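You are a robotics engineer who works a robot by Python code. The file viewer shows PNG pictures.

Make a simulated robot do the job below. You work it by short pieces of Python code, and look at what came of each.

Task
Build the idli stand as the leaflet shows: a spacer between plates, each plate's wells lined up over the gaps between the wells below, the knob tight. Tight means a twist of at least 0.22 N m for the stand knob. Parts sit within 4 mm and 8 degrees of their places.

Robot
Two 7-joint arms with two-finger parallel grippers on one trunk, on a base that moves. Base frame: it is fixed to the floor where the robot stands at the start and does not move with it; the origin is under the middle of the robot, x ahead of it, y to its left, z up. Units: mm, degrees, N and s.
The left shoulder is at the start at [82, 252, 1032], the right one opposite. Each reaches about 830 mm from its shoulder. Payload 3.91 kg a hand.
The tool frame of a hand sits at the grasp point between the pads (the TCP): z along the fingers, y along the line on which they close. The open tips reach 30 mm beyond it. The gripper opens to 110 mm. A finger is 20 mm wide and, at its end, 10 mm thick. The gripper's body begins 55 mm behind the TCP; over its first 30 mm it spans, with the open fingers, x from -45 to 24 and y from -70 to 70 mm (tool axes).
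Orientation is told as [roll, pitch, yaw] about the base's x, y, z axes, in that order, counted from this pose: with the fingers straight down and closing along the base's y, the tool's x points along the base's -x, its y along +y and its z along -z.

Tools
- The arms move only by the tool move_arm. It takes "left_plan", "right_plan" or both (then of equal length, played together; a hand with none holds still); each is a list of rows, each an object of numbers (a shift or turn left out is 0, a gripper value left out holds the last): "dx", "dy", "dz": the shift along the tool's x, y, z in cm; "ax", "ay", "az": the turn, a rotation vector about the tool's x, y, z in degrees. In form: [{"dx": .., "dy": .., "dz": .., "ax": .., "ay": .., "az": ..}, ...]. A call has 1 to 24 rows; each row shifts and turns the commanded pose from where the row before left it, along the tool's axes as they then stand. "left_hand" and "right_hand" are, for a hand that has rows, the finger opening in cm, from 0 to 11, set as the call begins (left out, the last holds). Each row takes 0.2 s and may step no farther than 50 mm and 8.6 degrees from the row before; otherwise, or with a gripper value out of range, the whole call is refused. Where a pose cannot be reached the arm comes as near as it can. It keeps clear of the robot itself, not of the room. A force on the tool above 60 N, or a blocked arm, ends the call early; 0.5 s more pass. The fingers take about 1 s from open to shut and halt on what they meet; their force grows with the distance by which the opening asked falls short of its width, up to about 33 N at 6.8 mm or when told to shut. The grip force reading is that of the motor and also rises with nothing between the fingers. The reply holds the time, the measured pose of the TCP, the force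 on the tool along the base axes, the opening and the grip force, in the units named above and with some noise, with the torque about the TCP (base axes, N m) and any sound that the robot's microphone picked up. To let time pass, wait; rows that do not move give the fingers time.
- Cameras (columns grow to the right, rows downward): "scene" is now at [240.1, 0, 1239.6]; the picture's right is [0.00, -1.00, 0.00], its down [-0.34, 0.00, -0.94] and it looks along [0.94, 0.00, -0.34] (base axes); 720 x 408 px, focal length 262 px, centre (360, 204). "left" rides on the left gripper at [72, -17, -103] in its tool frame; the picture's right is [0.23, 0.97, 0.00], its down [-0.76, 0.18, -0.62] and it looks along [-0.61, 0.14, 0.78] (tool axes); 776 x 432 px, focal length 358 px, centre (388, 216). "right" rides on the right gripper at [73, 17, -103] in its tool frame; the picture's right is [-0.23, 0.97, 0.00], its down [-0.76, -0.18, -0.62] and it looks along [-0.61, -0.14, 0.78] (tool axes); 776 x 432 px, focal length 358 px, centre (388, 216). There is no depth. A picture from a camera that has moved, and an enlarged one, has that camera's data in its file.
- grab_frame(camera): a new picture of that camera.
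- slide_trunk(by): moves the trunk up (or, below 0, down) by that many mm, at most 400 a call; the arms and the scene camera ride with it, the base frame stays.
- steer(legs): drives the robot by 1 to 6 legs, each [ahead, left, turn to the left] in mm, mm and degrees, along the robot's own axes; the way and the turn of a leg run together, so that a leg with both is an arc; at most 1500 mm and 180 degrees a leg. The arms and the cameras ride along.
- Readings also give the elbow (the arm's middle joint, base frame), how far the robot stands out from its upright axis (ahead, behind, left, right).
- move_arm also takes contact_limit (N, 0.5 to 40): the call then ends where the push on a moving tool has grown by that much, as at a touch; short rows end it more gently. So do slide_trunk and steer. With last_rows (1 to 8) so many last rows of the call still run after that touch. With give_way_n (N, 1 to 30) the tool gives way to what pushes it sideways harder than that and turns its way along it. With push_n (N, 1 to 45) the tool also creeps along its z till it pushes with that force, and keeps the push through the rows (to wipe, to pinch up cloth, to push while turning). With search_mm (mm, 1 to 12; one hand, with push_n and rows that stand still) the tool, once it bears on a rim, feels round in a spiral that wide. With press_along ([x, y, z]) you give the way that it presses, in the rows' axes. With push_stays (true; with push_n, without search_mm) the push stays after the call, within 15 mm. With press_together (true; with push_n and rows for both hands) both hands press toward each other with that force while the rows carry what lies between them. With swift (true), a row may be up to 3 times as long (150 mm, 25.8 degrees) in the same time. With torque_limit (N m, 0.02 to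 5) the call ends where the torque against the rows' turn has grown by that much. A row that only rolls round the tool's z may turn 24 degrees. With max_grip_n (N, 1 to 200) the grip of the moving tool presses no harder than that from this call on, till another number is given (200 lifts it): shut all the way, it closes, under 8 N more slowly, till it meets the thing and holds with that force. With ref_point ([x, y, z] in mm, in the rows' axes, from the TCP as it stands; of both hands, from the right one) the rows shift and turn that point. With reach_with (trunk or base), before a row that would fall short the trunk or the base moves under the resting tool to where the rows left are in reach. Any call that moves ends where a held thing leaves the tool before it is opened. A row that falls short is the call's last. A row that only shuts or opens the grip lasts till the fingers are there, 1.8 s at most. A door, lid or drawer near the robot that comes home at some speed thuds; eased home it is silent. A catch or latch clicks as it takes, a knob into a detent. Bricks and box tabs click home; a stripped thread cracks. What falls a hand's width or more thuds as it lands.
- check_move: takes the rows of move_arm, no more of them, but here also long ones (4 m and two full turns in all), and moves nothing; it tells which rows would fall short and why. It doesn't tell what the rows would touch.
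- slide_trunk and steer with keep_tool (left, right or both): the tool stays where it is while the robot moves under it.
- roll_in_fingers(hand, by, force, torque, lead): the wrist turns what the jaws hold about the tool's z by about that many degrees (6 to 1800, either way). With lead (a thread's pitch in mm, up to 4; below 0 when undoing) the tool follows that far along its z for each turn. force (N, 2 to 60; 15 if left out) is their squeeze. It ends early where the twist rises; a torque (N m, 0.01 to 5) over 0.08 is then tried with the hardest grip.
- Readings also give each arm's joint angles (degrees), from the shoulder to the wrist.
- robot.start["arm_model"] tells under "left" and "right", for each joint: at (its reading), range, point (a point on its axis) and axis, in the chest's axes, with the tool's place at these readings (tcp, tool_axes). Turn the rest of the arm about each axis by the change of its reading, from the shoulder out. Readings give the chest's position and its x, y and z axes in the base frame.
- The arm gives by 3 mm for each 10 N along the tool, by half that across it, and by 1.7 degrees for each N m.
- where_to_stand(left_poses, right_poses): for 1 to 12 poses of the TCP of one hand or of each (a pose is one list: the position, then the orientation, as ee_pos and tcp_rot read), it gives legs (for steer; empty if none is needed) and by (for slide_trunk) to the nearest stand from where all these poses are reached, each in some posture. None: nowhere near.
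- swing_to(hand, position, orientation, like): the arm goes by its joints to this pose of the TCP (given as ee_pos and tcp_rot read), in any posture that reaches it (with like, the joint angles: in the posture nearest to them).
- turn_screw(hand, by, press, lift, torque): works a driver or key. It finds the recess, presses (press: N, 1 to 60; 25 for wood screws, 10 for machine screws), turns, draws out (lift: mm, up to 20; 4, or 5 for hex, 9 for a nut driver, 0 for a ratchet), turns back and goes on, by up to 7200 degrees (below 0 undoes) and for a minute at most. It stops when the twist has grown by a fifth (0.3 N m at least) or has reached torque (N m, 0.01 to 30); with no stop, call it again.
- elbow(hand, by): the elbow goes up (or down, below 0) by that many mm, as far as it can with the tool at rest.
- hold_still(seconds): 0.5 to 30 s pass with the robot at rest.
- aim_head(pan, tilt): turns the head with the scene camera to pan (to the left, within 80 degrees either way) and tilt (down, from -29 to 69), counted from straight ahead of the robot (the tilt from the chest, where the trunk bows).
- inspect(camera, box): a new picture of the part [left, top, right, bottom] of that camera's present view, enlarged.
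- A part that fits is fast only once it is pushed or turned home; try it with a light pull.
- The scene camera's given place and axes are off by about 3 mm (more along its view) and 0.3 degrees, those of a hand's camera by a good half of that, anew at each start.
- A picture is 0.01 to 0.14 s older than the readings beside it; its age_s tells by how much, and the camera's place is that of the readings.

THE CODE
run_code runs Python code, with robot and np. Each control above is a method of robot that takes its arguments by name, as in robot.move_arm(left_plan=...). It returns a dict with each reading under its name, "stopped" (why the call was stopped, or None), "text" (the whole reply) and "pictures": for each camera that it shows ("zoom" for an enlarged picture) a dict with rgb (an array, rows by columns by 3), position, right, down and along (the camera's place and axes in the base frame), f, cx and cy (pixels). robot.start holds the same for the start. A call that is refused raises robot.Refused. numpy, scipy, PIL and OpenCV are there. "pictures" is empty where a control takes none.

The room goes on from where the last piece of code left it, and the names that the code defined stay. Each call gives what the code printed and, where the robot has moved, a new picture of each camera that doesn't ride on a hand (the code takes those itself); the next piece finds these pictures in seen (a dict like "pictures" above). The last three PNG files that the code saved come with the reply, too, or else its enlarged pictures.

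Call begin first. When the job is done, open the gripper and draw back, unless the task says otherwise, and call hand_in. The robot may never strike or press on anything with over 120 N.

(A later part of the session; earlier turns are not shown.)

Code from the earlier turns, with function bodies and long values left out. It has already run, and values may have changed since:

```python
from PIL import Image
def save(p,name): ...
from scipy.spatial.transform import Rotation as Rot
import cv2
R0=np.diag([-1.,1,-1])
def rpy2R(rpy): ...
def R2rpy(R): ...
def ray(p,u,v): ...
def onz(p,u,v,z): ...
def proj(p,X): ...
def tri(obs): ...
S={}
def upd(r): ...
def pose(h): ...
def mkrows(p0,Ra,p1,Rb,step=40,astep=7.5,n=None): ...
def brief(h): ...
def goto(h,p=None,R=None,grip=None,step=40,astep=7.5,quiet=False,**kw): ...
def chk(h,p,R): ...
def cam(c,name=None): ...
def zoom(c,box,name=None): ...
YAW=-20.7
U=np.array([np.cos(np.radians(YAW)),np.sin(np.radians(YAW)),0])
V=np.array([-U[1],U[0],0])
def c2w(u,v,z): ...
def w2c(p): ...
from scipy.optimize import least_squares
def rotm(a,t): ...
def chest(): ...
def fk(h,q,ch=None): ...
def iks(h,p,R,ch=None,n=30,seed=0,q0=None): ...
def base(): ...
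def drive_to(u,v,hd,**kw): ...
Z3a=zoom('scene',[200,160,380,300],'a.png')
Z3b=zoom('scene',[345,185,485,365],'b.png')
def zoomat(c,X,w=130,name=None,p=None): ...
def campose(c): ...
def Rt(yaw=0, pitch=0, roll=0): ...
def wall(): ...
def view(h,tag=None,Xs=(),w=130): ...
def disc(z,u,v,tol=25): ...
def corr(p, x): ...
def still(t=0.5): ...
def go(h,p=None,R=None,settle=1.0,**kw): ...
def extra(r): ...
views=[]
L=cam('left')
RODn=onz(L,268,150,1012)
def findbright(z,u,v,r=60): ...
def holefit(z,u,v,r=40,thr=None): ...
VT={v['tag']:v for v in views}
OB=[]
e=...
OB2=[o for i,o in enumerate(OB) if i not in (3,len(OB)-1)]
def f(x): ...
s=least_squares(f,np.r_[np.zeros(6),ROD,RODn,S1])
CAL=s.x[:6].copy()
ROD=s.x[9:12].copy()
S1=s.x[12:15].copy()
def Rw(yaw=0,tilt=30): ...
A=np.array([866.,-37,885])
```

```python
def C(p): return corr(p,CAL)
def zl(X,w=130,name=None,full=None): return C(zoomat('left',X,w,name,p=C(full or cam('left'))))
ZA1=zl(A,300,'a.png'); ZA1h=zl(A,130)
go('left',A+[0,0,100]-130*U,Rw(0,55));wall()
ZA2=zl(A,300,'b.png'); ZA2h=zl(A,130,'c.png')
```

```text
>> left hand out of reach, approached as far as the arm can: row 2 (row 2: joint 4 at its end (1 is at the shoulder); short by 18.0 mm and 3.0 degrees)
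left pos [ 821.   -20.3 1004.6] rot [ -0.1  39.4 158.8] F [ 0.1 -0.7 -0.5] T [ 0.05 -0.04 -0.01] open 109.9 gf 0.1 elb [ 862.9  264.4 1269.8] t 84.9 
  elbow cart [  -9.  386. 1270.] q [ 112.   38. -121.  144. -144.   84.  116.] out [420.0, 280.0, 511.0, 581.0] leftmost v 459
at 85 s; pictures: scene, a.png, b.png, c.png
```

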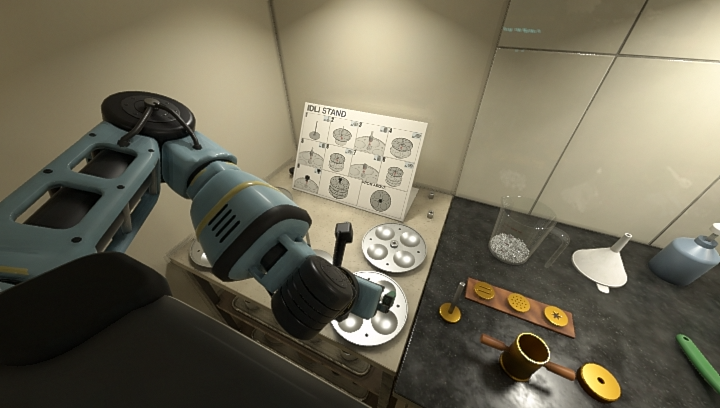

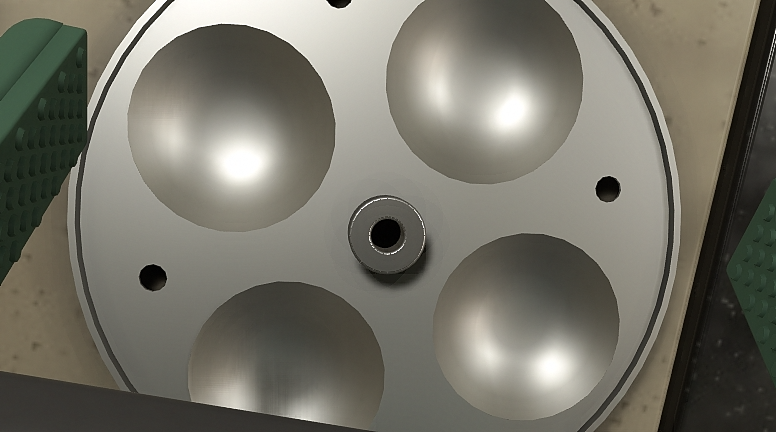

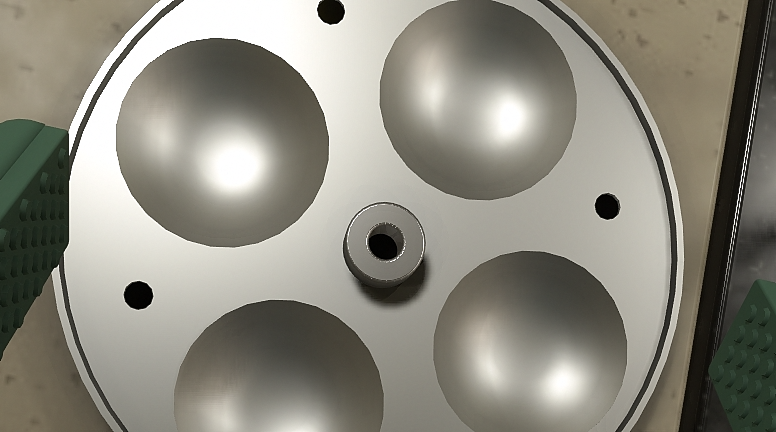

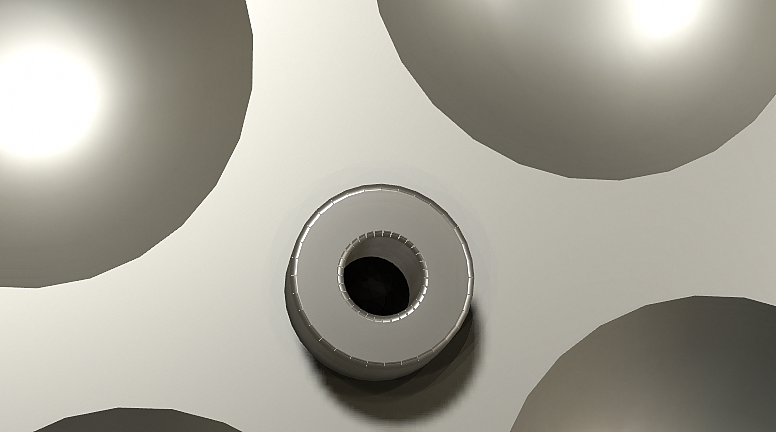

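```python
go('left',A+[0,0,150],Rw(0,20),settle=0)
drive_to(-362,-52,base()[2])
go('left',A+[0,0,75]+10*U,Rw(0,0));wall()
full=cam('left','a.png')
ZA3=zl(A,400,'b.png',full); ZA3h=zl(A,130,'c.png',full)
```

```text
left pos [ 867.7  -35.6 1035.4] rot [  0.2  19.6 159.4] F [ 0.7 -0.1 -0.9] T [ 0.03 -0.01 -0.01] open 109.9 gf 0.1 elb [ 852.4  280.  1306. ] t 85.9 
[[-49.383902388141216, -0.04400406177566296, 0]]
None [384.5 -19.3 -20.2] [-356.4  -48.4    0. ] [470.0, 280.0, 516.0, 581.0]
left pos [873.  -40.8 960.4] rot [  0.    0.1 159.4] F [-0.3  0.5 -0.1] T [ 0.01  0.01 -0.01] open 109.9 gf 0.0 elb [ 819.   245.7 1254.2] t 89.5 
  elbow cart [ -44.  353. 1254.] q [ 108.   31. -113.   98.  -88.   70.   65.] out [569.0, 280.0, 477.0, 581.0] leftmost v 429
at 89 s; pictures: scene, a.png, b.png, c.png
```

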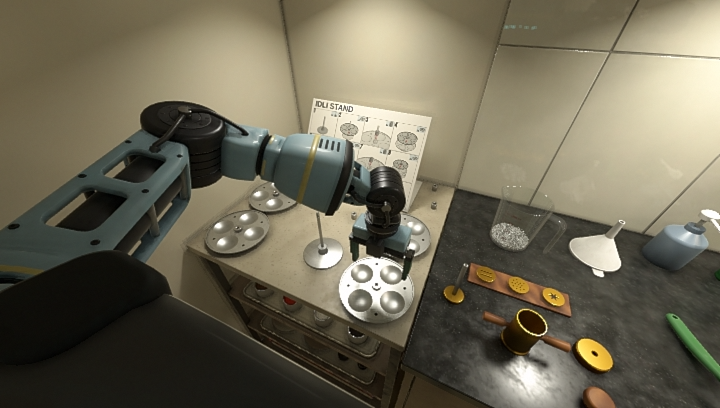

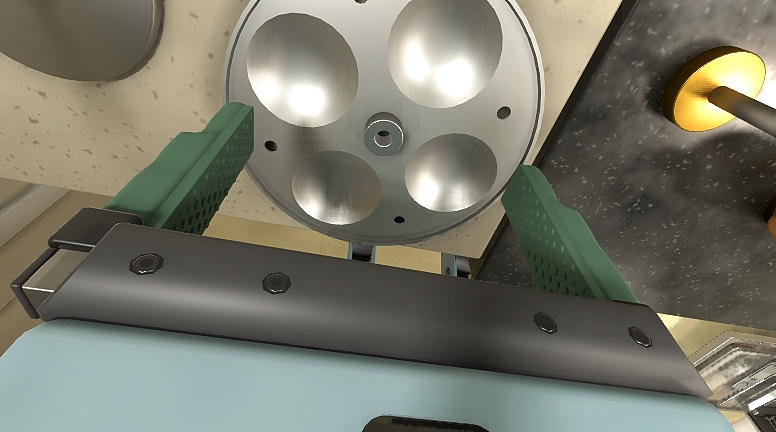

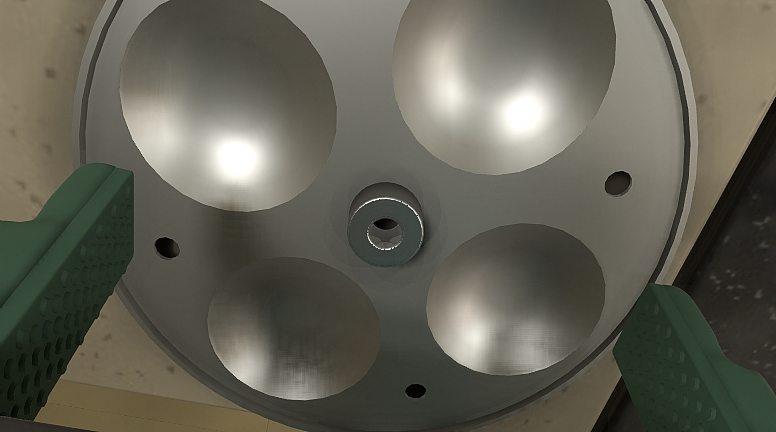

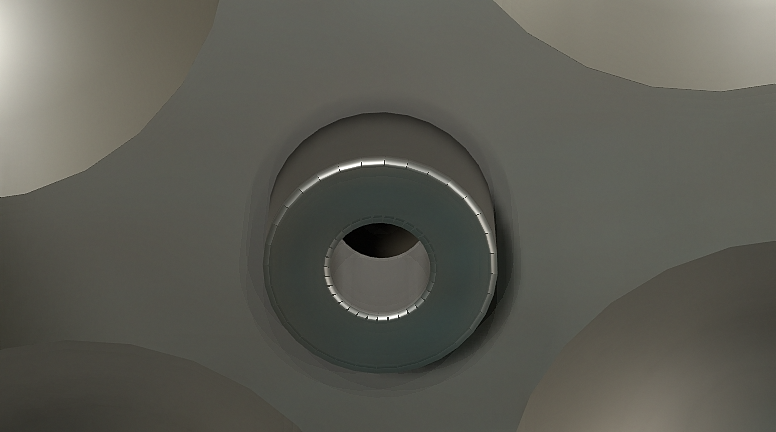

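```python
X,e=tri([(ZA2h,383,276),(ZA3h,380,268),(ZA1,387,234.5)]);print('hubtop',X,e);A=X
h1,e=tri([(ZA1,153,278),(ZA2,139,295.5),(ZA3,167,247.5)]);print(h1,e)
h2,e=tri([(ZA1,608,189),(ZA2,607.5,206),(ZA3,618,183.5)]);print(h2,e)
print('hole spacing',np.linalg.norm(h1-h2),(h1+h2)/2,'angle cart',np.degrees(np.arctan2((h1-h2)@V,(h1-h2)@U)))
def circ(c,r,n=72):
    t=np.linspace(0,2*np.pi,n);return np.array(c)+r*np.c_[np.cos(t),np.sin(t),0*t]
def overlay(p,curves,name=None,scale=1):
    im=np.asarray(p['rgb']).astype(np.uint8).copy()
    if scale!=1: im=cv2.resize(im,None,fx=scale,fy=scale,interpolation=cv2.INTER_CUBIC)
    cols=[(255,0,0),(0,255,0),(0,128,255),(255,255,0),(255,0,255),(0,255,255)]
    for i,c in enumerate(curves):
        for u,v in proj(p,c): 
            if abs(u)<5000 and abs(v)<5000: cv2.circle(im,(int(u*scale),int(v*scale)),1,cols[i%6],-1)
    if name: Image.fromarray(im).save(name)
    return im
d=np.linalg.norm(onz(ZA3h,262,268,A[2])-onz(ZA3h,497,268,A[2]));di=np.linalg.norm(onz(ZA3h,331,270,A[2])-onz(ZA3h,430,270,A[2]));print('hub dia',d,'hole',di)
for zz in np.arange(A[2]-22,A[2]-6,2): print(round(A[2]-zz),'base top px',proj(ZA3h,circ([A[0],A[1],zz],d/2))[:,1].min().round(1),'(112) hole bottom',proj(ZA3h,circ([A[0],A[1],zz],di/2))[:,1].max().round(1),'(258)')
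print('plate R',np.linalg.norm(onz(ZA1,68,220,A[2]-8)-onz(ZA1,681,220,A[2]-8))/2)
z=VT['h']['z'][0];z=C(z);print('rod dia',np.linalg.norm(onz(z,342,205,1010)-onz(z,423,205,1010)),'top',np.linalg.norm(onz(z,351,216,1011)-onz(z,412,216,1011)))
z=C(VT['h']['z'][1]);print('spacer dia',np.linalg.norm(onz(z,342,212,880.5)-onz(z,435,212,880.5)),'hole',np.linalg.norm(onz(z,364,212,880.5)-onz(z,413,212,880.5)))
for zz in range(856,866,1): print(zz,proj(z,circ([S1[0],S1[1],zz],8))[:,1].min().round(1),end='; ')
z=C(VT['h']['full'])
for zz in (885,890,895,900): print(zz,proj(C(VT['g']['full']),[ROD[0],ROD[1],zz]))
```

```text
hubtop [860.18 -35.67 882.33] [array([ 0.3, -5.2]), array([ 3.7, -4. ]), array([-1.4,  3.3])]
[858.54  31.66 871.31] [array([-2.1,  2.6]), array([ 0.6, -1.9]), array([ 1.3, -0.9])]
[ 861.6  -103.41  871.66] [array([-1.3,  2.3]), array([-0.1, -1.4]), array([ 1.5, -1. ])]
hole spacing 135.10544728704573 [860.07 -35.87 871.49] angle cart 112.00025936237473
hub dia 21.860267864397343 hole 9.21517061013458
22 base top px 60.1 (112) hole bottom 208.6 (258)
20 base top px 67.8 (112) hole bottom 217.1 (258)
18 base top px 75.7 (112) hole bottom 225.7 (258)
16 base top px 83.6 (112) hole bottom 234.4 (258)
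14 base top px 91.7 (112) hole bottom 243.2 (258)
12 base top px 99.9 (112) hole bottom 252.2 (258)
10 base top px 108.3 (112) hole bottom 261.3 (258)
8 base top px 116.8 (112) hole bottom 270.5 (258)
plate R 87.97960530934496
rod dia 7.7512363473941495 top 5.826512454717072
spacer dia 17.592345320647844 hole 9.269084887009013
856 101.5; 857 104.4; 858 107.4; 859 110.4; 860 113.5; 861 116.5; 862 119.5; 863 122.6; 864 125.6; 865 128.7; 885 [311.14  67.86]
890 [310.05  69.94]
895 [308.93  72.08]
900 [307.78  74.29]
at 89 s; pictures: none, as the robot has not moved
```

```python
def holeang(p,px,z):
    P=np.array([onz(p,u,v,z) for u,v in px]);c=P.mean(0);d=P-c
    a=np.arctan2(d@V,d@U);m=np.degrees(np.angle(np.mean(np.exp(4j*a))))/4
    return c,m,np.linalg.norm(d,axis=1)
print('B',holeang(Z3b,[(386,117),(436,171),(366,201),(321,141)],872))
print('C',holeang(Z3a,[(226,216),(310,235),(256,312),(163,290)],872))
print('D',holeang(Z3a,[(312,119),(396,112),(392,168),(301,175)],872))
print('A',holeang(Z3b,[(327,236),(402,302),(336,373),(261,294)],872))
def hd(yaw): a=np.radians(YAW+yaw);return np.array([np.cos(a),np.sin(a),0])
def campos_tool(h='left'):
    # tool pose from the (corrected) camera pose
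    pass
tgt=A-9.5*hd(0);tgt[2]=904.5
go('left',tgt+[0,0,60],Rw(0,30),grip=36,settle=0)
go('left',tgt+[0,0,20],Rw(0,30))
full=cam('left','a.png');z=zl(A,200,'b.png',full)
```

```text
B (array([1043.52, -101.69,  872.  ]), np.float64(5.20948030060356), array([67.45, 68.92, 68.36, 68.58]))
C (array([1021.26,  375.67,  872.  ]), np.float64(-35.21048822592818), array([67.37, 67.09, 67.19, 68.  ]))
D (array([1198.01,  320.65,  872.  ]), np.float64(-12.712683167358493), array([67.81, 68.45, 68.35, 67.57]))
A (array([862.37, -38.6 , 872.  ]), np.float64(21.688400040564854), array([67.97, 68.28, 68.3 , 68.23]))
left pos [852.8 -31.5 963.4] rot [  0.1  30.2 159.4] F [0.6 0.  0.1] T [-0.04 -0.01  0.  ] open 35.6 gf 0.1 elb [ 816.7  276.7 1260.8] t 90.8 
left pos [851.4 -31.2 926. ] rot [  0.1  30.2 159.3] F [-0.4 -0.2 -1.1] T [ 0.01 -0.01  0.02] open 35.6 gf 0.0 elb [ 818.7  268.3 1233.6] t 92.5
at 92 s; pictures: scene, a.png, b.png
```

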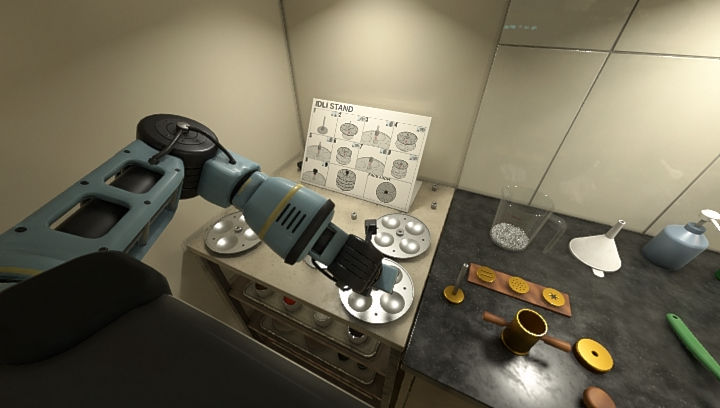

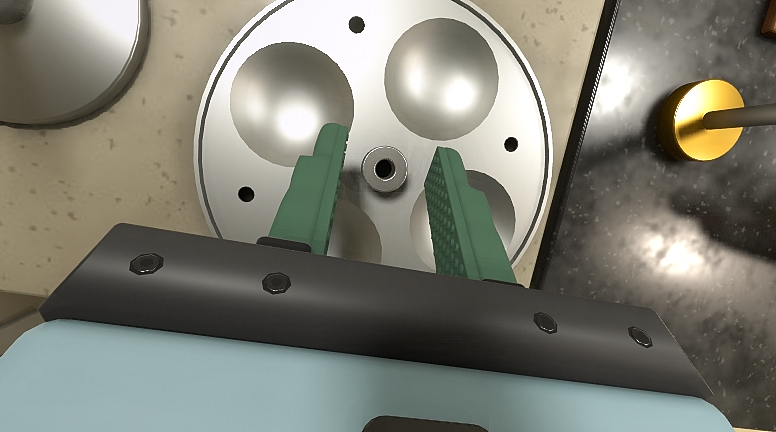

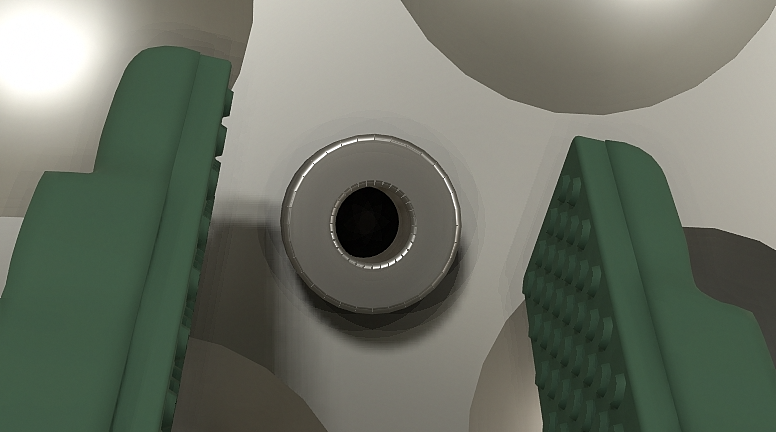

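```python
def camR(p): return np.array([p['right'],p['down'],p['along']]).T
Rs=Rot.from_matrix([v['R'].T@camR(C(v['full'])) for v in views]);RCT=Rs.mean().as_matrix()
TCT=np.mean([v['R'].T@(C(v['full'])['position']-v['p']) for v in views],0);print(TCT,RCT.T)
def toolfrom(p): R=camR(p)@RCT.T;return np.array(p['position'])-R@TCT,R
def intool(p):
    q=dict(p);q['position']=TCT;q['right'],q['down'],q['along']=RCT.T;return q
tp,tR=toolfrom(z);print(tp,R2rpy(tR))
def seg(a,b,n=30): return np.linspace(a,b,n)
w=17.8
cur=[seg([-10,s*w,30],[10,s*w,30]) for s in (1,-1)]+[seg([10,s*w,0],[10,s*w,30]) for s in (1,-1)]+[seg([-10,s*w,0],[-10,s*w,30]) for s in (1,-1)]
overlay(intool(z),cur,'a.png')
def fitcircle(p,c,r,fitz=False,fitr=True,rad=6,it=3,mask=None,pol=0):
    g=cv2.GaussianBlur(cv2.cvtColor(np.asarray(p['rgb']).astype(np.uint8),cv2.COLOR_RGB2GRAY).astype(np.float32),(0,0),1.0)
    c=np.array(c,float)
    for k in range(it):
        t=np.linspace(0,2*np.pi,120,endpoint=False)
        if mask is not None:t=t[mask(t)]
        e=np.c_[np.cos(t),np.sin(t),0*t];P=proj(p,c+r*e);N=proj(p,c+(r+.1)*e)-P;N/=np.linalg.norm(N,axis=1)[:,None]
        ss=np.arange(-rad,rad+.01,.25);Q=P[:,None]+ss[None,:,None]*N[:,None]-.5
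        I=cv2.remap(g,Q[...,0].astype(np.float32),Q[...,1].astype(np.float32),cv2.INTER_LINEAR)
        D=np.gradient(I,axis=1);D=np.abs(D) if pol==0 else D*pol
        E=P+ss[D.argmax(1)][:,None]*N
        Wp=np.array([onz(p,u,v,c[2]) for u,v in E])[:,:2]
        s=least_squares(lambda x:np.linalg.norm(Wp-x[:2],axis=1)-(x[2] if fitr else r),[c[0],c[1],r],loss='cauchy',f_scale=0.15)
        c[:2]=s.x[:2]
        if fitr:r=s.x[2]
        rad=max(3,rad*0.6)
    return c,r,np.median(np.abs(s.fun))
c0=onz(z,372,224,882.3);c,r,e=fitcircle(z,c0,11,rad=5);print(c,r,e,'fwd',(c-tp)@hd(0),'left',(c-tp)@hd(90))
```

```text
[  72.37  -17.62 -103.01] [[ 0.23  0.97 -0.01]
 [-0.76  0.18 -0.62]
 [-0.61  0.15  0.78]]
[851.12 -28.38 924.43] [  0.06  30.06 159.4 ]
[859.54 -33.62 882.3 ] 10.818884424210228 0.09446798975823345 fwd 9.730459827350467 left -1.9284284875050917
at 92 s; pictures: a.png
```

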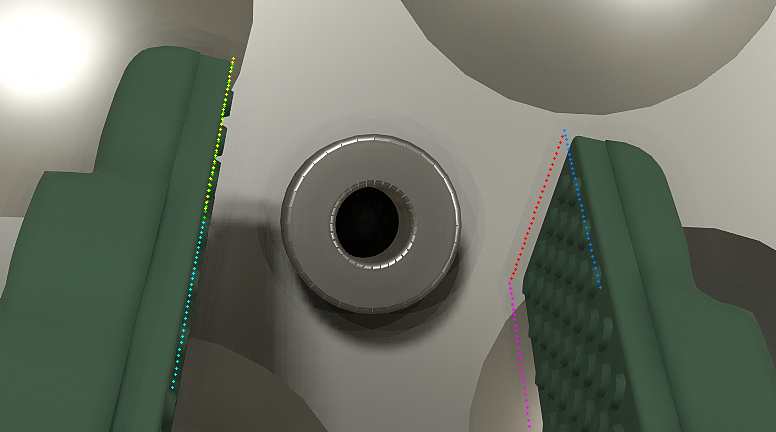

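```python
def rel(h,d,grip=None,step=40,settle=0.7,quiet=False,**kw):
    p0,R=pose(h);rows=mkrows(p0,R,p0+np.asarray(d,float),R,step)
    a={h+'_plan':rows[:24]}
    assert len(rows)<=24
    if grip is not None:a[h+'_hand']=grip/10
    r=upd(robot.move_arm(**a,**kw));extra(r);st=r['stopped']
    if st: print('  at stop: pos',r[h+'_ee_pos'],'F',r[h+'_ft_force'])
    if settle: still(settle)
    S['stopped']=st
    if not quiet: brief(h)
    return r
def grip(h,mm,settle=0.5,**kw):
    r=upd(robot.move_arm(**{h+'_plan':[dict(dz=0)],h+'_hand':mm/10},**kw));extra(r)
    if settle: still(settle)
    brief(h);return r
rel('left',-1.3*hd(90)+[0,0,-13])
rel('left',[0,0,-12],step=1.0,contact_limit=2.5)
full=cam('left');z=zl(A,200,'b.png',full);tp,tR=toolfrom(z);print(tp)
```

```text
left pos [849.4 -33.2 911.6] rot [  0.1  30.2 159.3] F [ 0.6  1.  -0.6] T [0.   0.   0.01] open 35.6 gf 0.2 elb [ 815.6  262.2 1226.2] t 93.8 
  >> stopped in row 11 (left hand): the force on the tool changed by as much as was asked; the commanded pose now lies on the row's line, as far along as the tool got
  at stop: pos [850.9, -32.7, 903.9] F [-0.4, 0.2, 0.5]
left pos [851.  -32.7 903.9] rot [  0.1  30.2 159.3] F [0.5 0.  0.1] T [ 0.    0.   -0.01] open 35.6 gf 0.0 elb [ 821.4  265.5 1222.7] t 97.2 STOP:stopped in row 11 (left hand): the force on the tool changed by as much as was asked; the commanded pose now lies on the row's line, as far along as the tool got
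[851.29 -31.45 904.06]
at 97 s; pictures: scene, b.png
```

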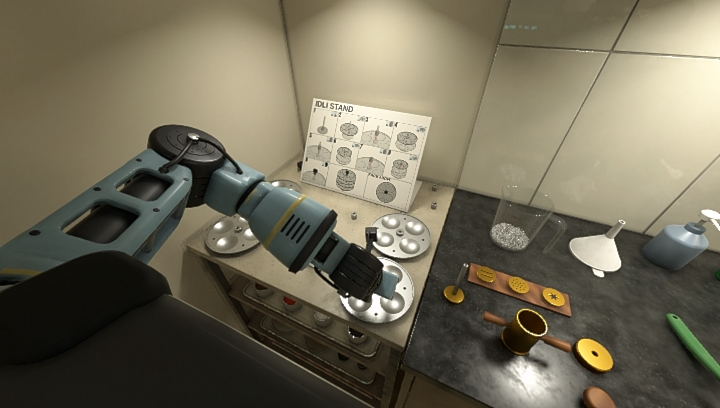

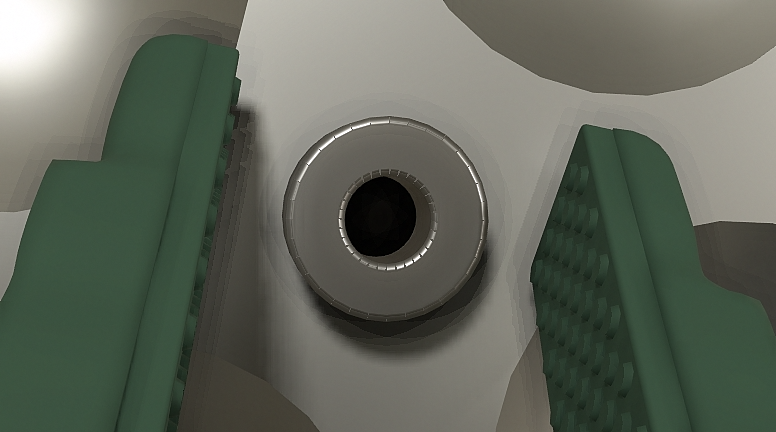

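```python
c,r,e=fitcircle(z,onz(z,385,219,882.3),11,rad=5);print(c,r,e,'fwd',(c-tp)@hd(0),'left',(c-tp)@hd(90),'dz',c[2]-tp[2])
rel('left',[0,0,0.4],settle=0)
grip('left',0)
rel('left',[0,0,20],step=7,settle=1.5)
full=cam('left','a.png');z=zl(A+[0,0,20],200,'b.png',full)
zoom('scene',[300,220,450,340],'c.png')
```

```text
[859.86 -35.09 882.3 ] 10.837458347696174 0.0850610808026353 fwd 9.306957074985448 left -0.37425627768777525 dz -21.761069531435965
left pos [851.  -32.7 903.9] rot [  0.1  30.2 159.3] F [-0.8 -0.9 -0.3] T [0.01 0.03 0.03] open 35.6 gf 0.0 elb [ 821.4  265.5 1222.7] t 97.5 
left pos [851.  -32.7 903.9] rot [  0.1  30.2 159.3] F [-0.1  0.3 -0.3] T [ 0.06  0.06 -0.03] open 19.8 gf 32.9 elb [ 821.4  265.5 1222.7] t 98.6 
left pos [849.8 -33.1 925.2] rot [  0.1  29.9 159.4] F [ 0.   0.1 -1.5] T [ 0.01  0.02 -0.02] open 19.8 gf 32.9 elb [ 820.1  267.7 1232.8] t 101.1
at 101 s; pictures: scene, a.png, b.png, c.png
```

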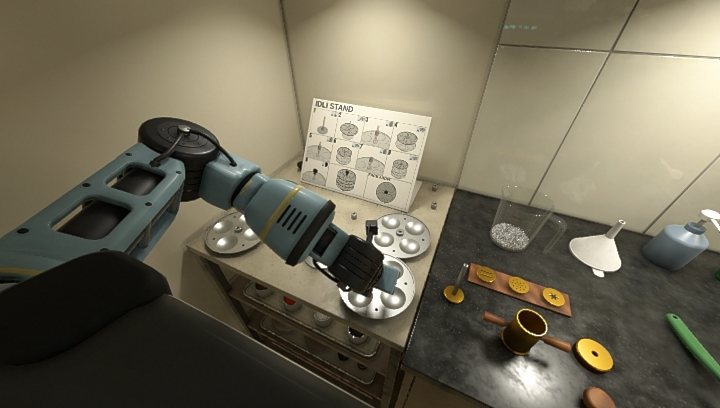

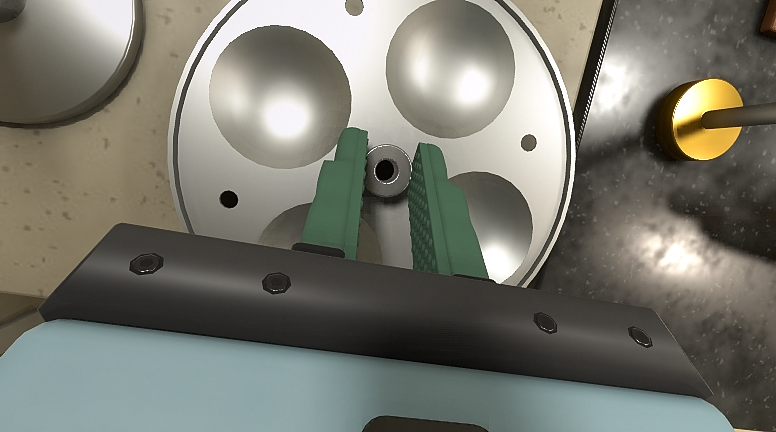

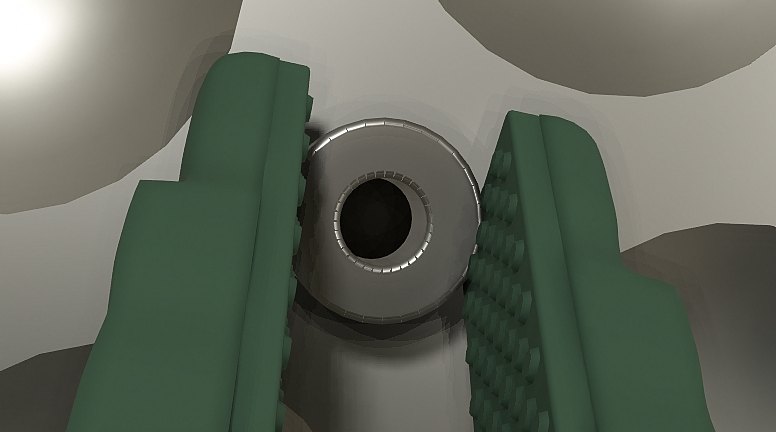

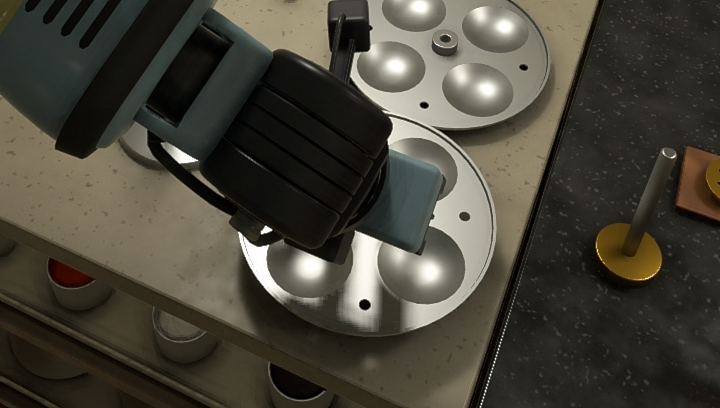

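```python
rel('left',[0,0,150],step=25,settle=1.0)
full=C(cam('left','a.png'))
def blob(p,X,r=12):
    u,v=proj(p,X);return u,v
print(proj(full,ROD))
zp=zl(toolfrom(full)[0]+9.3*hd(0)+[0,0,-22],430,'b.png')
```

```text
left pos [ 850.9  -33.5 1074.9] rot [  0.1  29.9 159.4] F [-0.6 -0.8 -1.7] T [-0.01 -0.01  0.02] open 19.8 gf 33.4 elb [ 802.   294.3 1318. ] t 103.9 
[-1.52 -5.78]
at 104 s; pictures: scene, a.png, b.png
```

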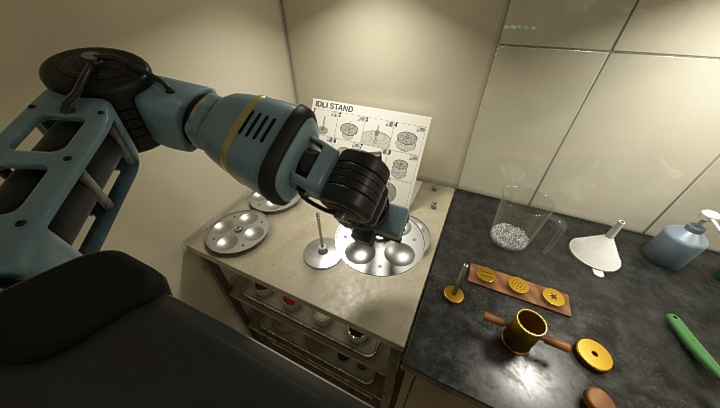

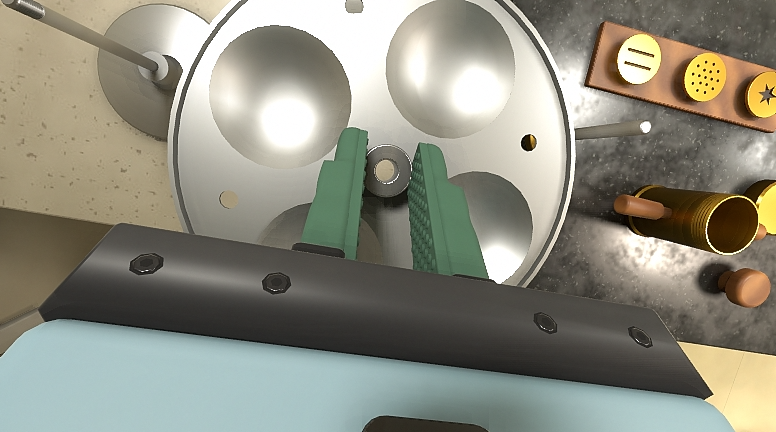

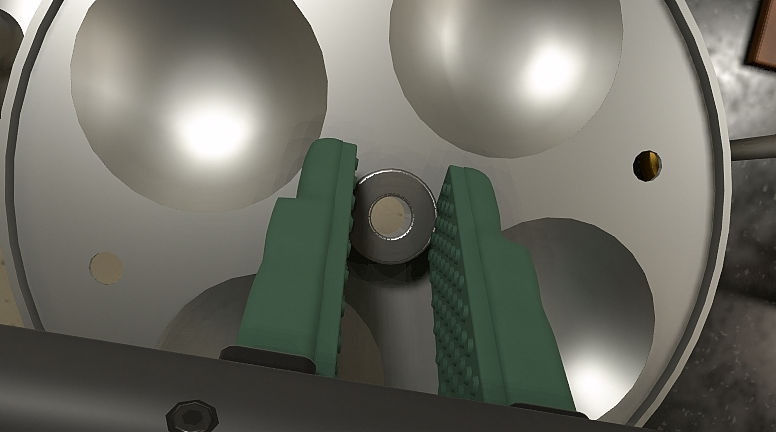

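```python
def platepose(p,hub,holes,hubh=10.3):
    # p: picture; returns hub-top centre, tilt (fwd,left), hole angle in cart frame (mod 90)
    tp,_=toolfrom(p);c0=onz(p,*hub,tp[2]-22)
    an=[np.arctan2(*(onz(p,*h,c0[2]-hubh)-c0)[[1,0]]) for h in holes]
    ks=[round((a-an[0])/(np.pi/2)) for a in an]
    def f(x):
        R=Rot.from_rotvec([x[3],x[4],0]).as_matrix();r=list(proj(p,x[:3])-hub)
        for k,h in zip(ks,holes):
            a=x[5]+k*np.pi/2;r+=list(proj(p,x[:3]+R@[67.7*np.cos(a),67.7*np.sin(a),-hubh])-h)
        return r
    s=least_squares(f,[*c0,0,0,an[0]]);x=s.x;n=Rot.from_rotvec([x[3],x[4],0]).apply([0,0,1])
    ang=(np.degrees(x[5])-YAW+45)%90-45
    print('hub-tool',x[:3]-tp,'normal leans U,V deg',np.degrees([n@U,n@V]),'ang',round(ang,1),'res',np.abs(s.fun).max().round(2))
    return x[:3],n,ang
hub,n,ang=platepose(full,(387.5,171),[(355,5.5),(529,143),(229,200)])
d=ROD-hub;d[2]=0
rel('left',d,step=25,settle=0)
rel('left',[0,0,-18],step=10,settle=1.0)
full=C(cam('left','a.png'))
zh=C(zoom('left',[387-65,171-36,387+65,171+36],'b.png'))
```

```text
hub-tool [  8.32  -4.34 -22.66] normal leans U,V deg [-0.07 -0.02] ang 22.0 res 0.19
left pos [ 953.8  118.8 1076.6] rot [  0.1  29.9 159.4] F [ 0.3 -0.8 -1.5] T [0.01 0.03 0.01] open 19.8 gf 33.0 elb [ 735.2  428.7 1288.2] t 106.1 
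left pos [ 953.1  118.  1058.8] rot [  0.1  29.9 159.4] F [-1.1  1.  -0.1] T [ 0.01 -0.01  0.04] open 19.8 gf 33.2 elb [ 738.4  427.7 1286.2] t 107.9
at 108 s; pictures: scene, a.png, b.png
```

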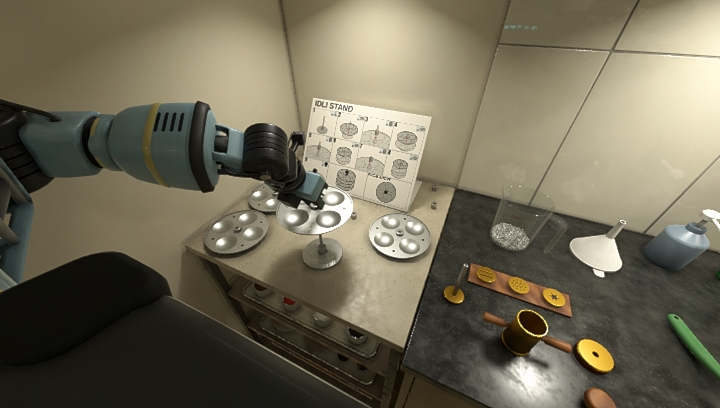

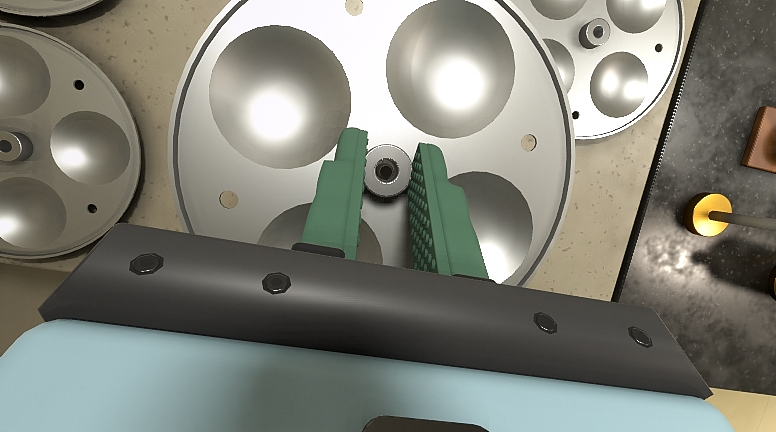

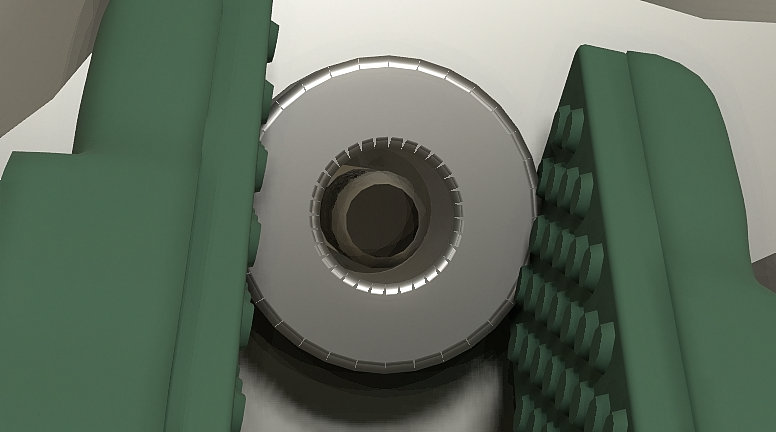

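```python
def align(zh,hubpx,rodpx,hubdz=-22.6,rh=5.3,name='a.png',fit=True):
    tp,_=toolfrom(zh);ch=onz(zh,*hubpx,tp[2]+hubdz);cr=onz(zh,*rodpx,ROD[2])
    if fit:
        ch,r1,e1=fitcircle(zh,ch,rh,rad=4);cr,r2,e2=fitcircle(zh,cr,2.9,rad=5)
        print('r',r1,e1,r2,e2)
    else: r1,r2=rh,2.9
    im=np.asarray(zh['rgb']).astype(float);q=dict(zh);q['rgb']=np.clip(255*(im/255)**0.55,0,255)
    overlay(q,[circ(ch,r1,36),circ(cr,r2,24),circ([ch[0],ch[1],ROD[2]],2.9,24)],name,scale=1.5)
    d=cr-ch;print('rod',cr,'hub',ch,'offset U,V',round(d@U,2),round(d@V,2),'hub top above rod',round(-d[2],1));d[2]=0
    return d
d=align(zh,(387,215),(381,219))
```

```text
r 5.369691576666374 0.028471876057160728 2.9660187619974865 0.014196301995487826
rod [ 960.04  114.81 1011.26] hub [ 961.8   117.34 1037.35] offset U,V -0.75 -2.99 hub top above rod 26.1
at 108 s; pictures: a.png
```

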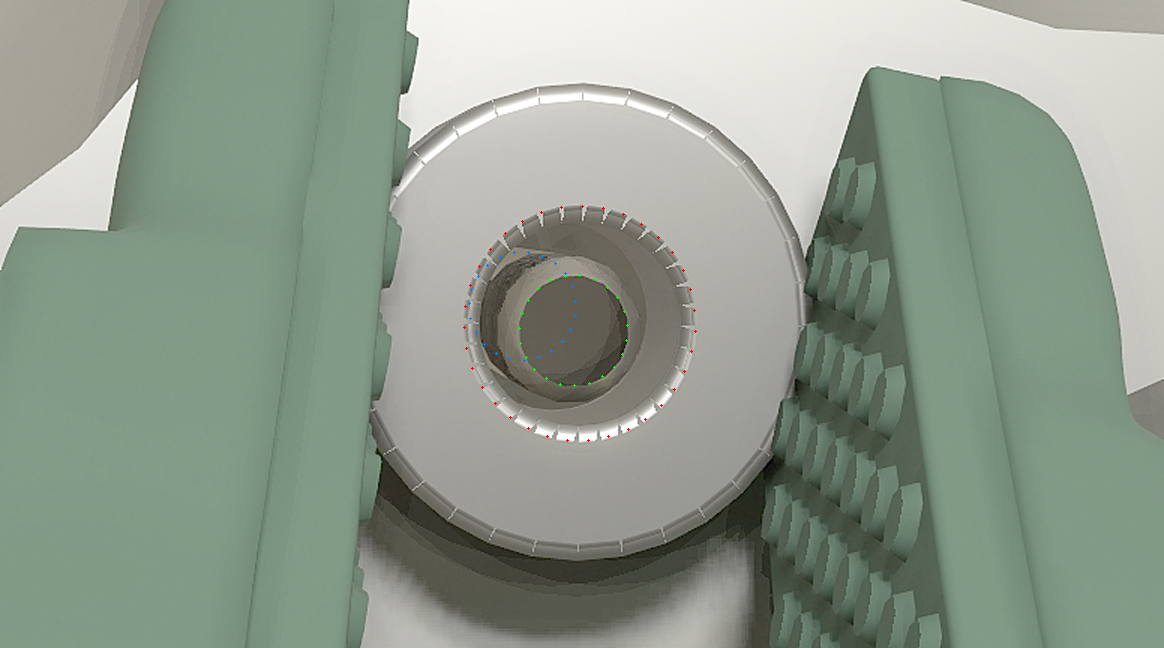

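```python
rel('left',d+[0,0,-9],step=5,settle=1.0)
HB=[387-65,171-36,387+65,171+36]
zh=C(zoom('left',HB,'b.png'))
tp,_=toolfrom(zh);ch=onz(zh,387,215,tp[2]-22.6)
d=align(zh,(387,215),proj(zh,[ch[0],ch[1],ROD[2]]))
```

```text
left pos [ 951.5  116.8 1049. ] rot [  0.1  29.9 159.4] F [ 0.2 -0.7 -2. ] T [-0.03  0.03 -0.04] open 19.8 gf 32.7 elb [ 741.9  424.2 1281.3] t 109.8 
r 5.37384867050027 0.02866670100483537 2.9659636350740257 0.021171838112658437
rod [ 960.98  113.14 1011.26] hub [ 961.37  113.32 1026.74] offset U,V -0.3 -0.3 hub top above rod 15.5
at 110 s; pictures: scene, b.png, a.png
```

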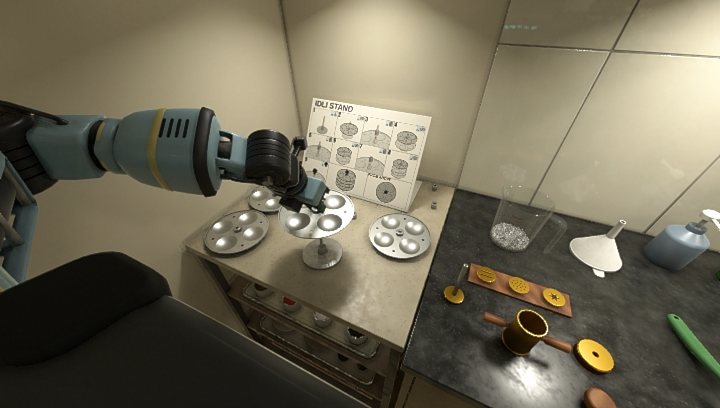

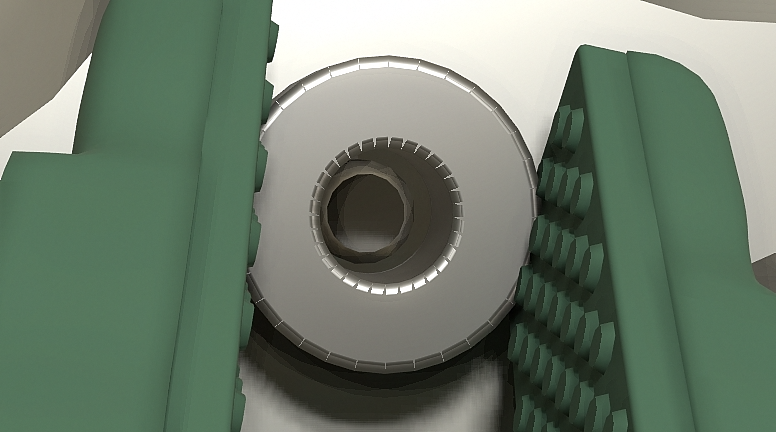

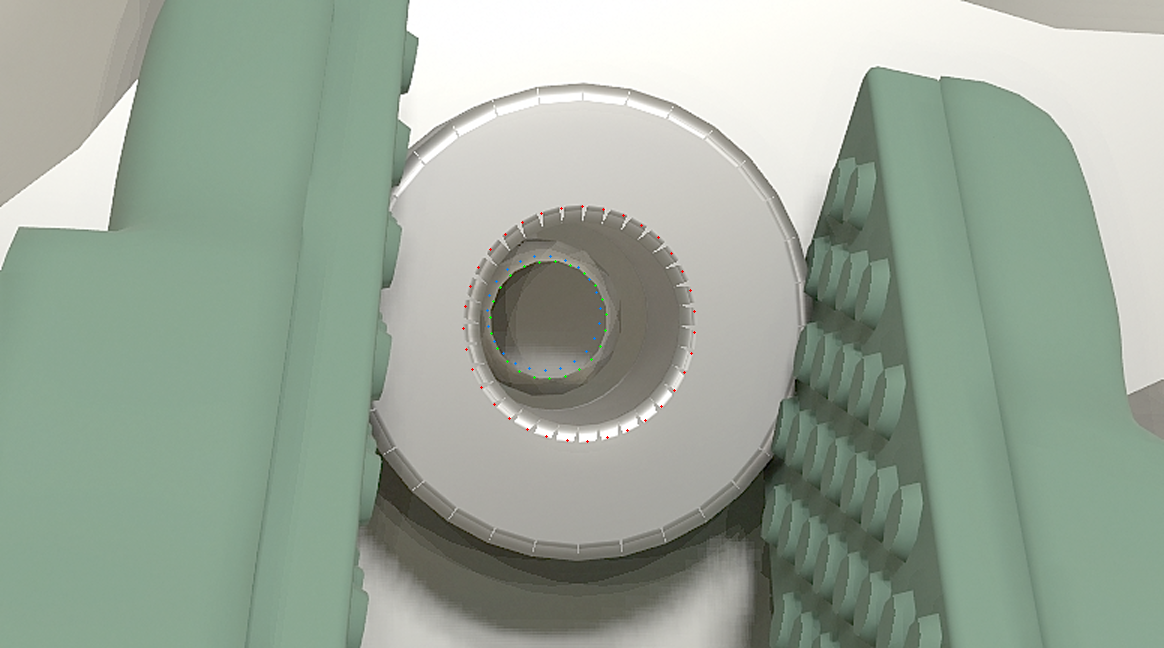

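```python
r=rel('left',d+[0,0,-3],step=3,settle=0.3,contact_limit=3)
r=rel('left',[0,0,-22],step=2,contact_limit=3)
zh=C(zoom('left',HB,'b.png'));zoom('scene',[260,160,400,290],'c.png')
```

```text
Traceback (most recent call last):
  File "code39", line 2, in <module>
    r=rel('left',d+[0,0,-3],step=3,settle=0.3,contact_limit=3)
  File "code33", line 9, in rel
    if settle: still(settle)
               ~~~~~^^^^^^^^
  File "code22", line 4, in still
    return upd(robot.hold_still(seconds=t))
               ~~~~~~~~~~~~~~~~^^^^^^^^^^^
Refused: 0.3 is not a number from 0.5 to 30
at 111 s; pictures: scene
```

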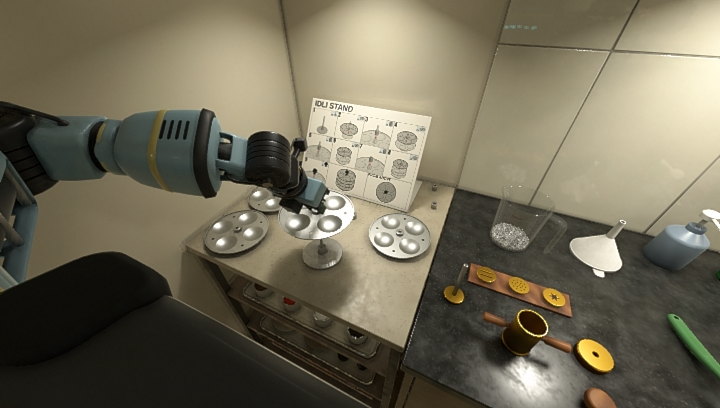

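```python
brief('left')
r=rel('left',[0,0,-22],step=2,contact_limit=3)
zh=C(zoom('left',HB,'b.png'));zoom('scene',[260,160,400,290],'c.png')
```

```text
left pos [ 950.7  114.7 1046.7] rot [  0.1  29.9 159.4] F [-0.6 -0.8 -0.7] T [ 0.    0.   -0.01] open 19.8 gf 32.9 elb [ 741.9  425.9 1279.8] t 110.7 
left pos [ 950.7  117.3 1023.3] rot [  0.1  29.9 159.4] F [-1.  -0.7 -1. ] T [0.01 0.01 0.  ] open 19.8 gf 33.5 elb [ 744.8  423.6 1271.7] t 113.9
at 114 s; pictures: scene, b.png, c.png
```

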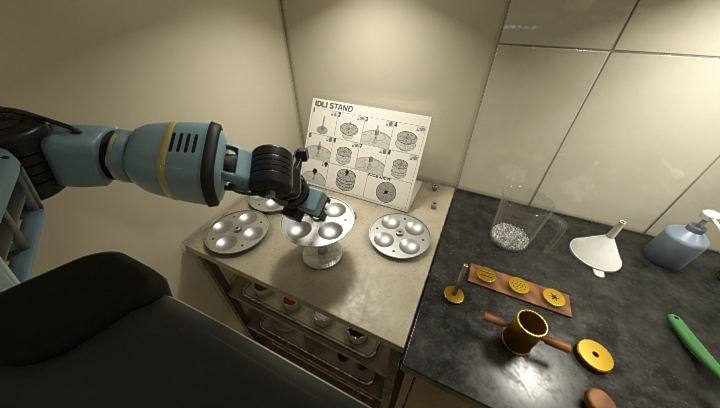

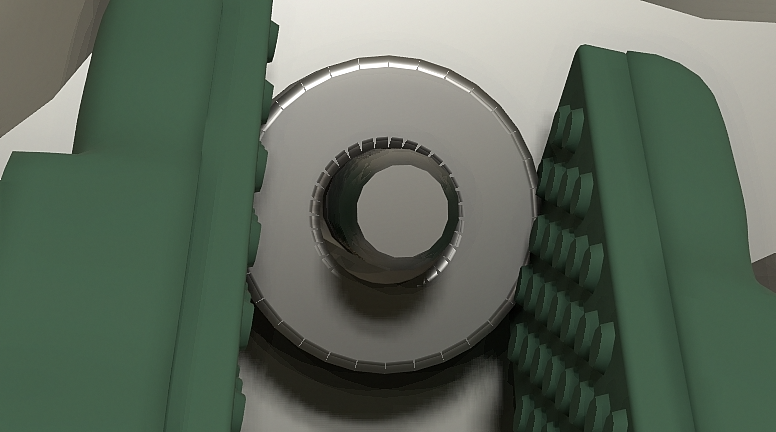

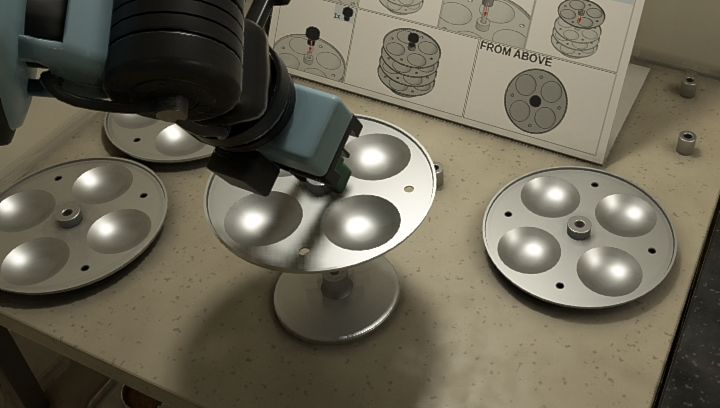

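```python
r=rel('left',[0,0,-70],step=5,contact_limit=4)
cam('left','a.png')
if not r['stopped']:
    r=rel('left',[0,0,-40],step=2,contact_limit=3)
    cam('left','b.png')
zoom('scene',[260,180,400,290],'c.png')
```

```text
left pos [949.8 116.6 954.6] rot [  0.   30.2 159.6] F [ 2.1  0.1 -1.9] T [-0.03 -0.04 -0.01] open 19.8 gf 32.9 elb [ 751.4  410.3 1249.2] t 117.7 
  >> stopped in row 4 (left hand): the force on the tool changed by as much as was asked; the commanded pose now lies on the row's line, as far along as the tool got
  at stop: pos [951.0, 116.3, 950.4] F [0.5, -0.7, -1.7]
left pos [951.  116.2 950.6] rot [  0.1  29.9 159.4] F [-0.9  0.  -1. ] T [ 0.    0.   -0.01] open 19.8 gf 33.1 elb [ 759.9  408.3 1244.5] t 119.7 STOP:stopped in row 4 (left hand): the force on the tool changed by as much as was asked; the commanded pose now lies on the row's line, as far along as the tool got
at 120 s; pictures: scene, a.png, b.png, c.png
```

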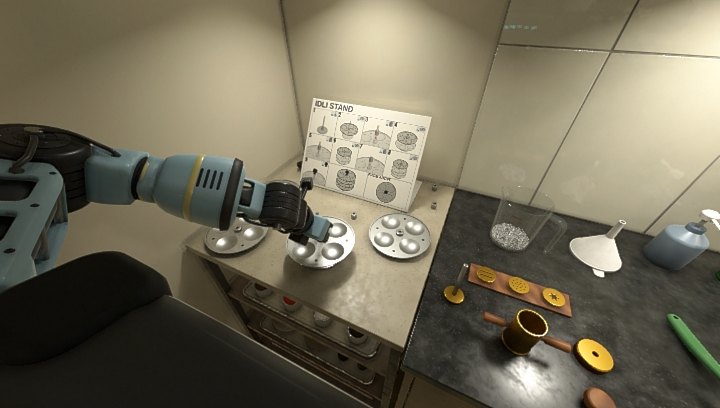

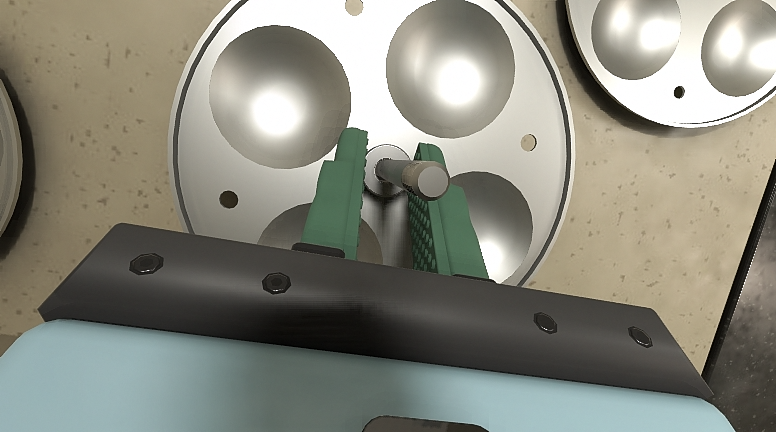

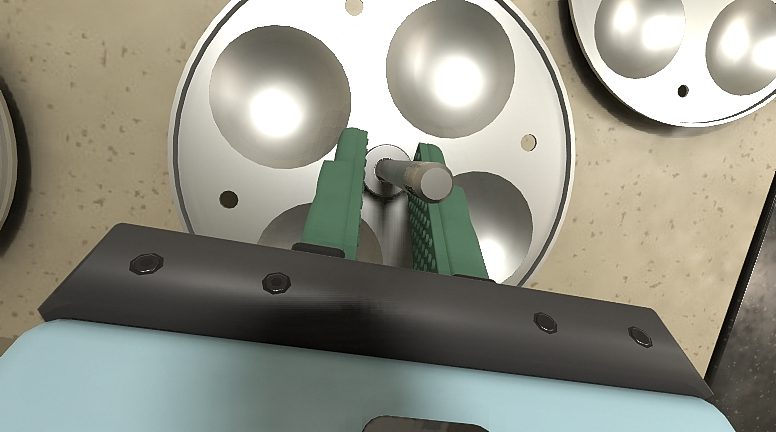

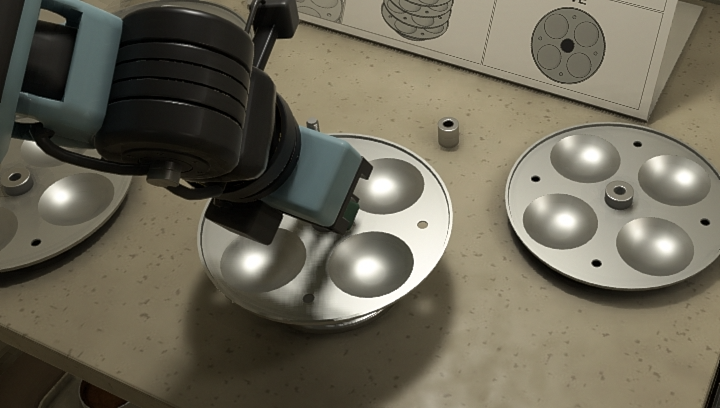

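```python
r=rel('left',[0,0,-32],step=2,contact_limit=5,settle=1.0)
cam('left','b.png')
```

```text
>> stopped in row 16 (left hand): the force on the tool changed by as much as was asked; the commanded pose now lies on the row's line, as far along as the tool got
  at stop: pos [950.9, 116.9, 922.7] F [3.6, 0.8, 0.3]
left pos [950.9 116.9 922.7] rot [  0.   30.2 159.4] F [2.5 1.  0.1] T [-0.01 -0.07  0.04] open 19.8 gf 33.2 elb [ 763.6  402.2 1230.6] t 124.4 STOP:stopped in row 16 (left hand): the force on the tool changed by as much as was asked; the commanded pose now lies on the row's line, as far along as the tool got
at 124 s; pictures: scene, b.png
```

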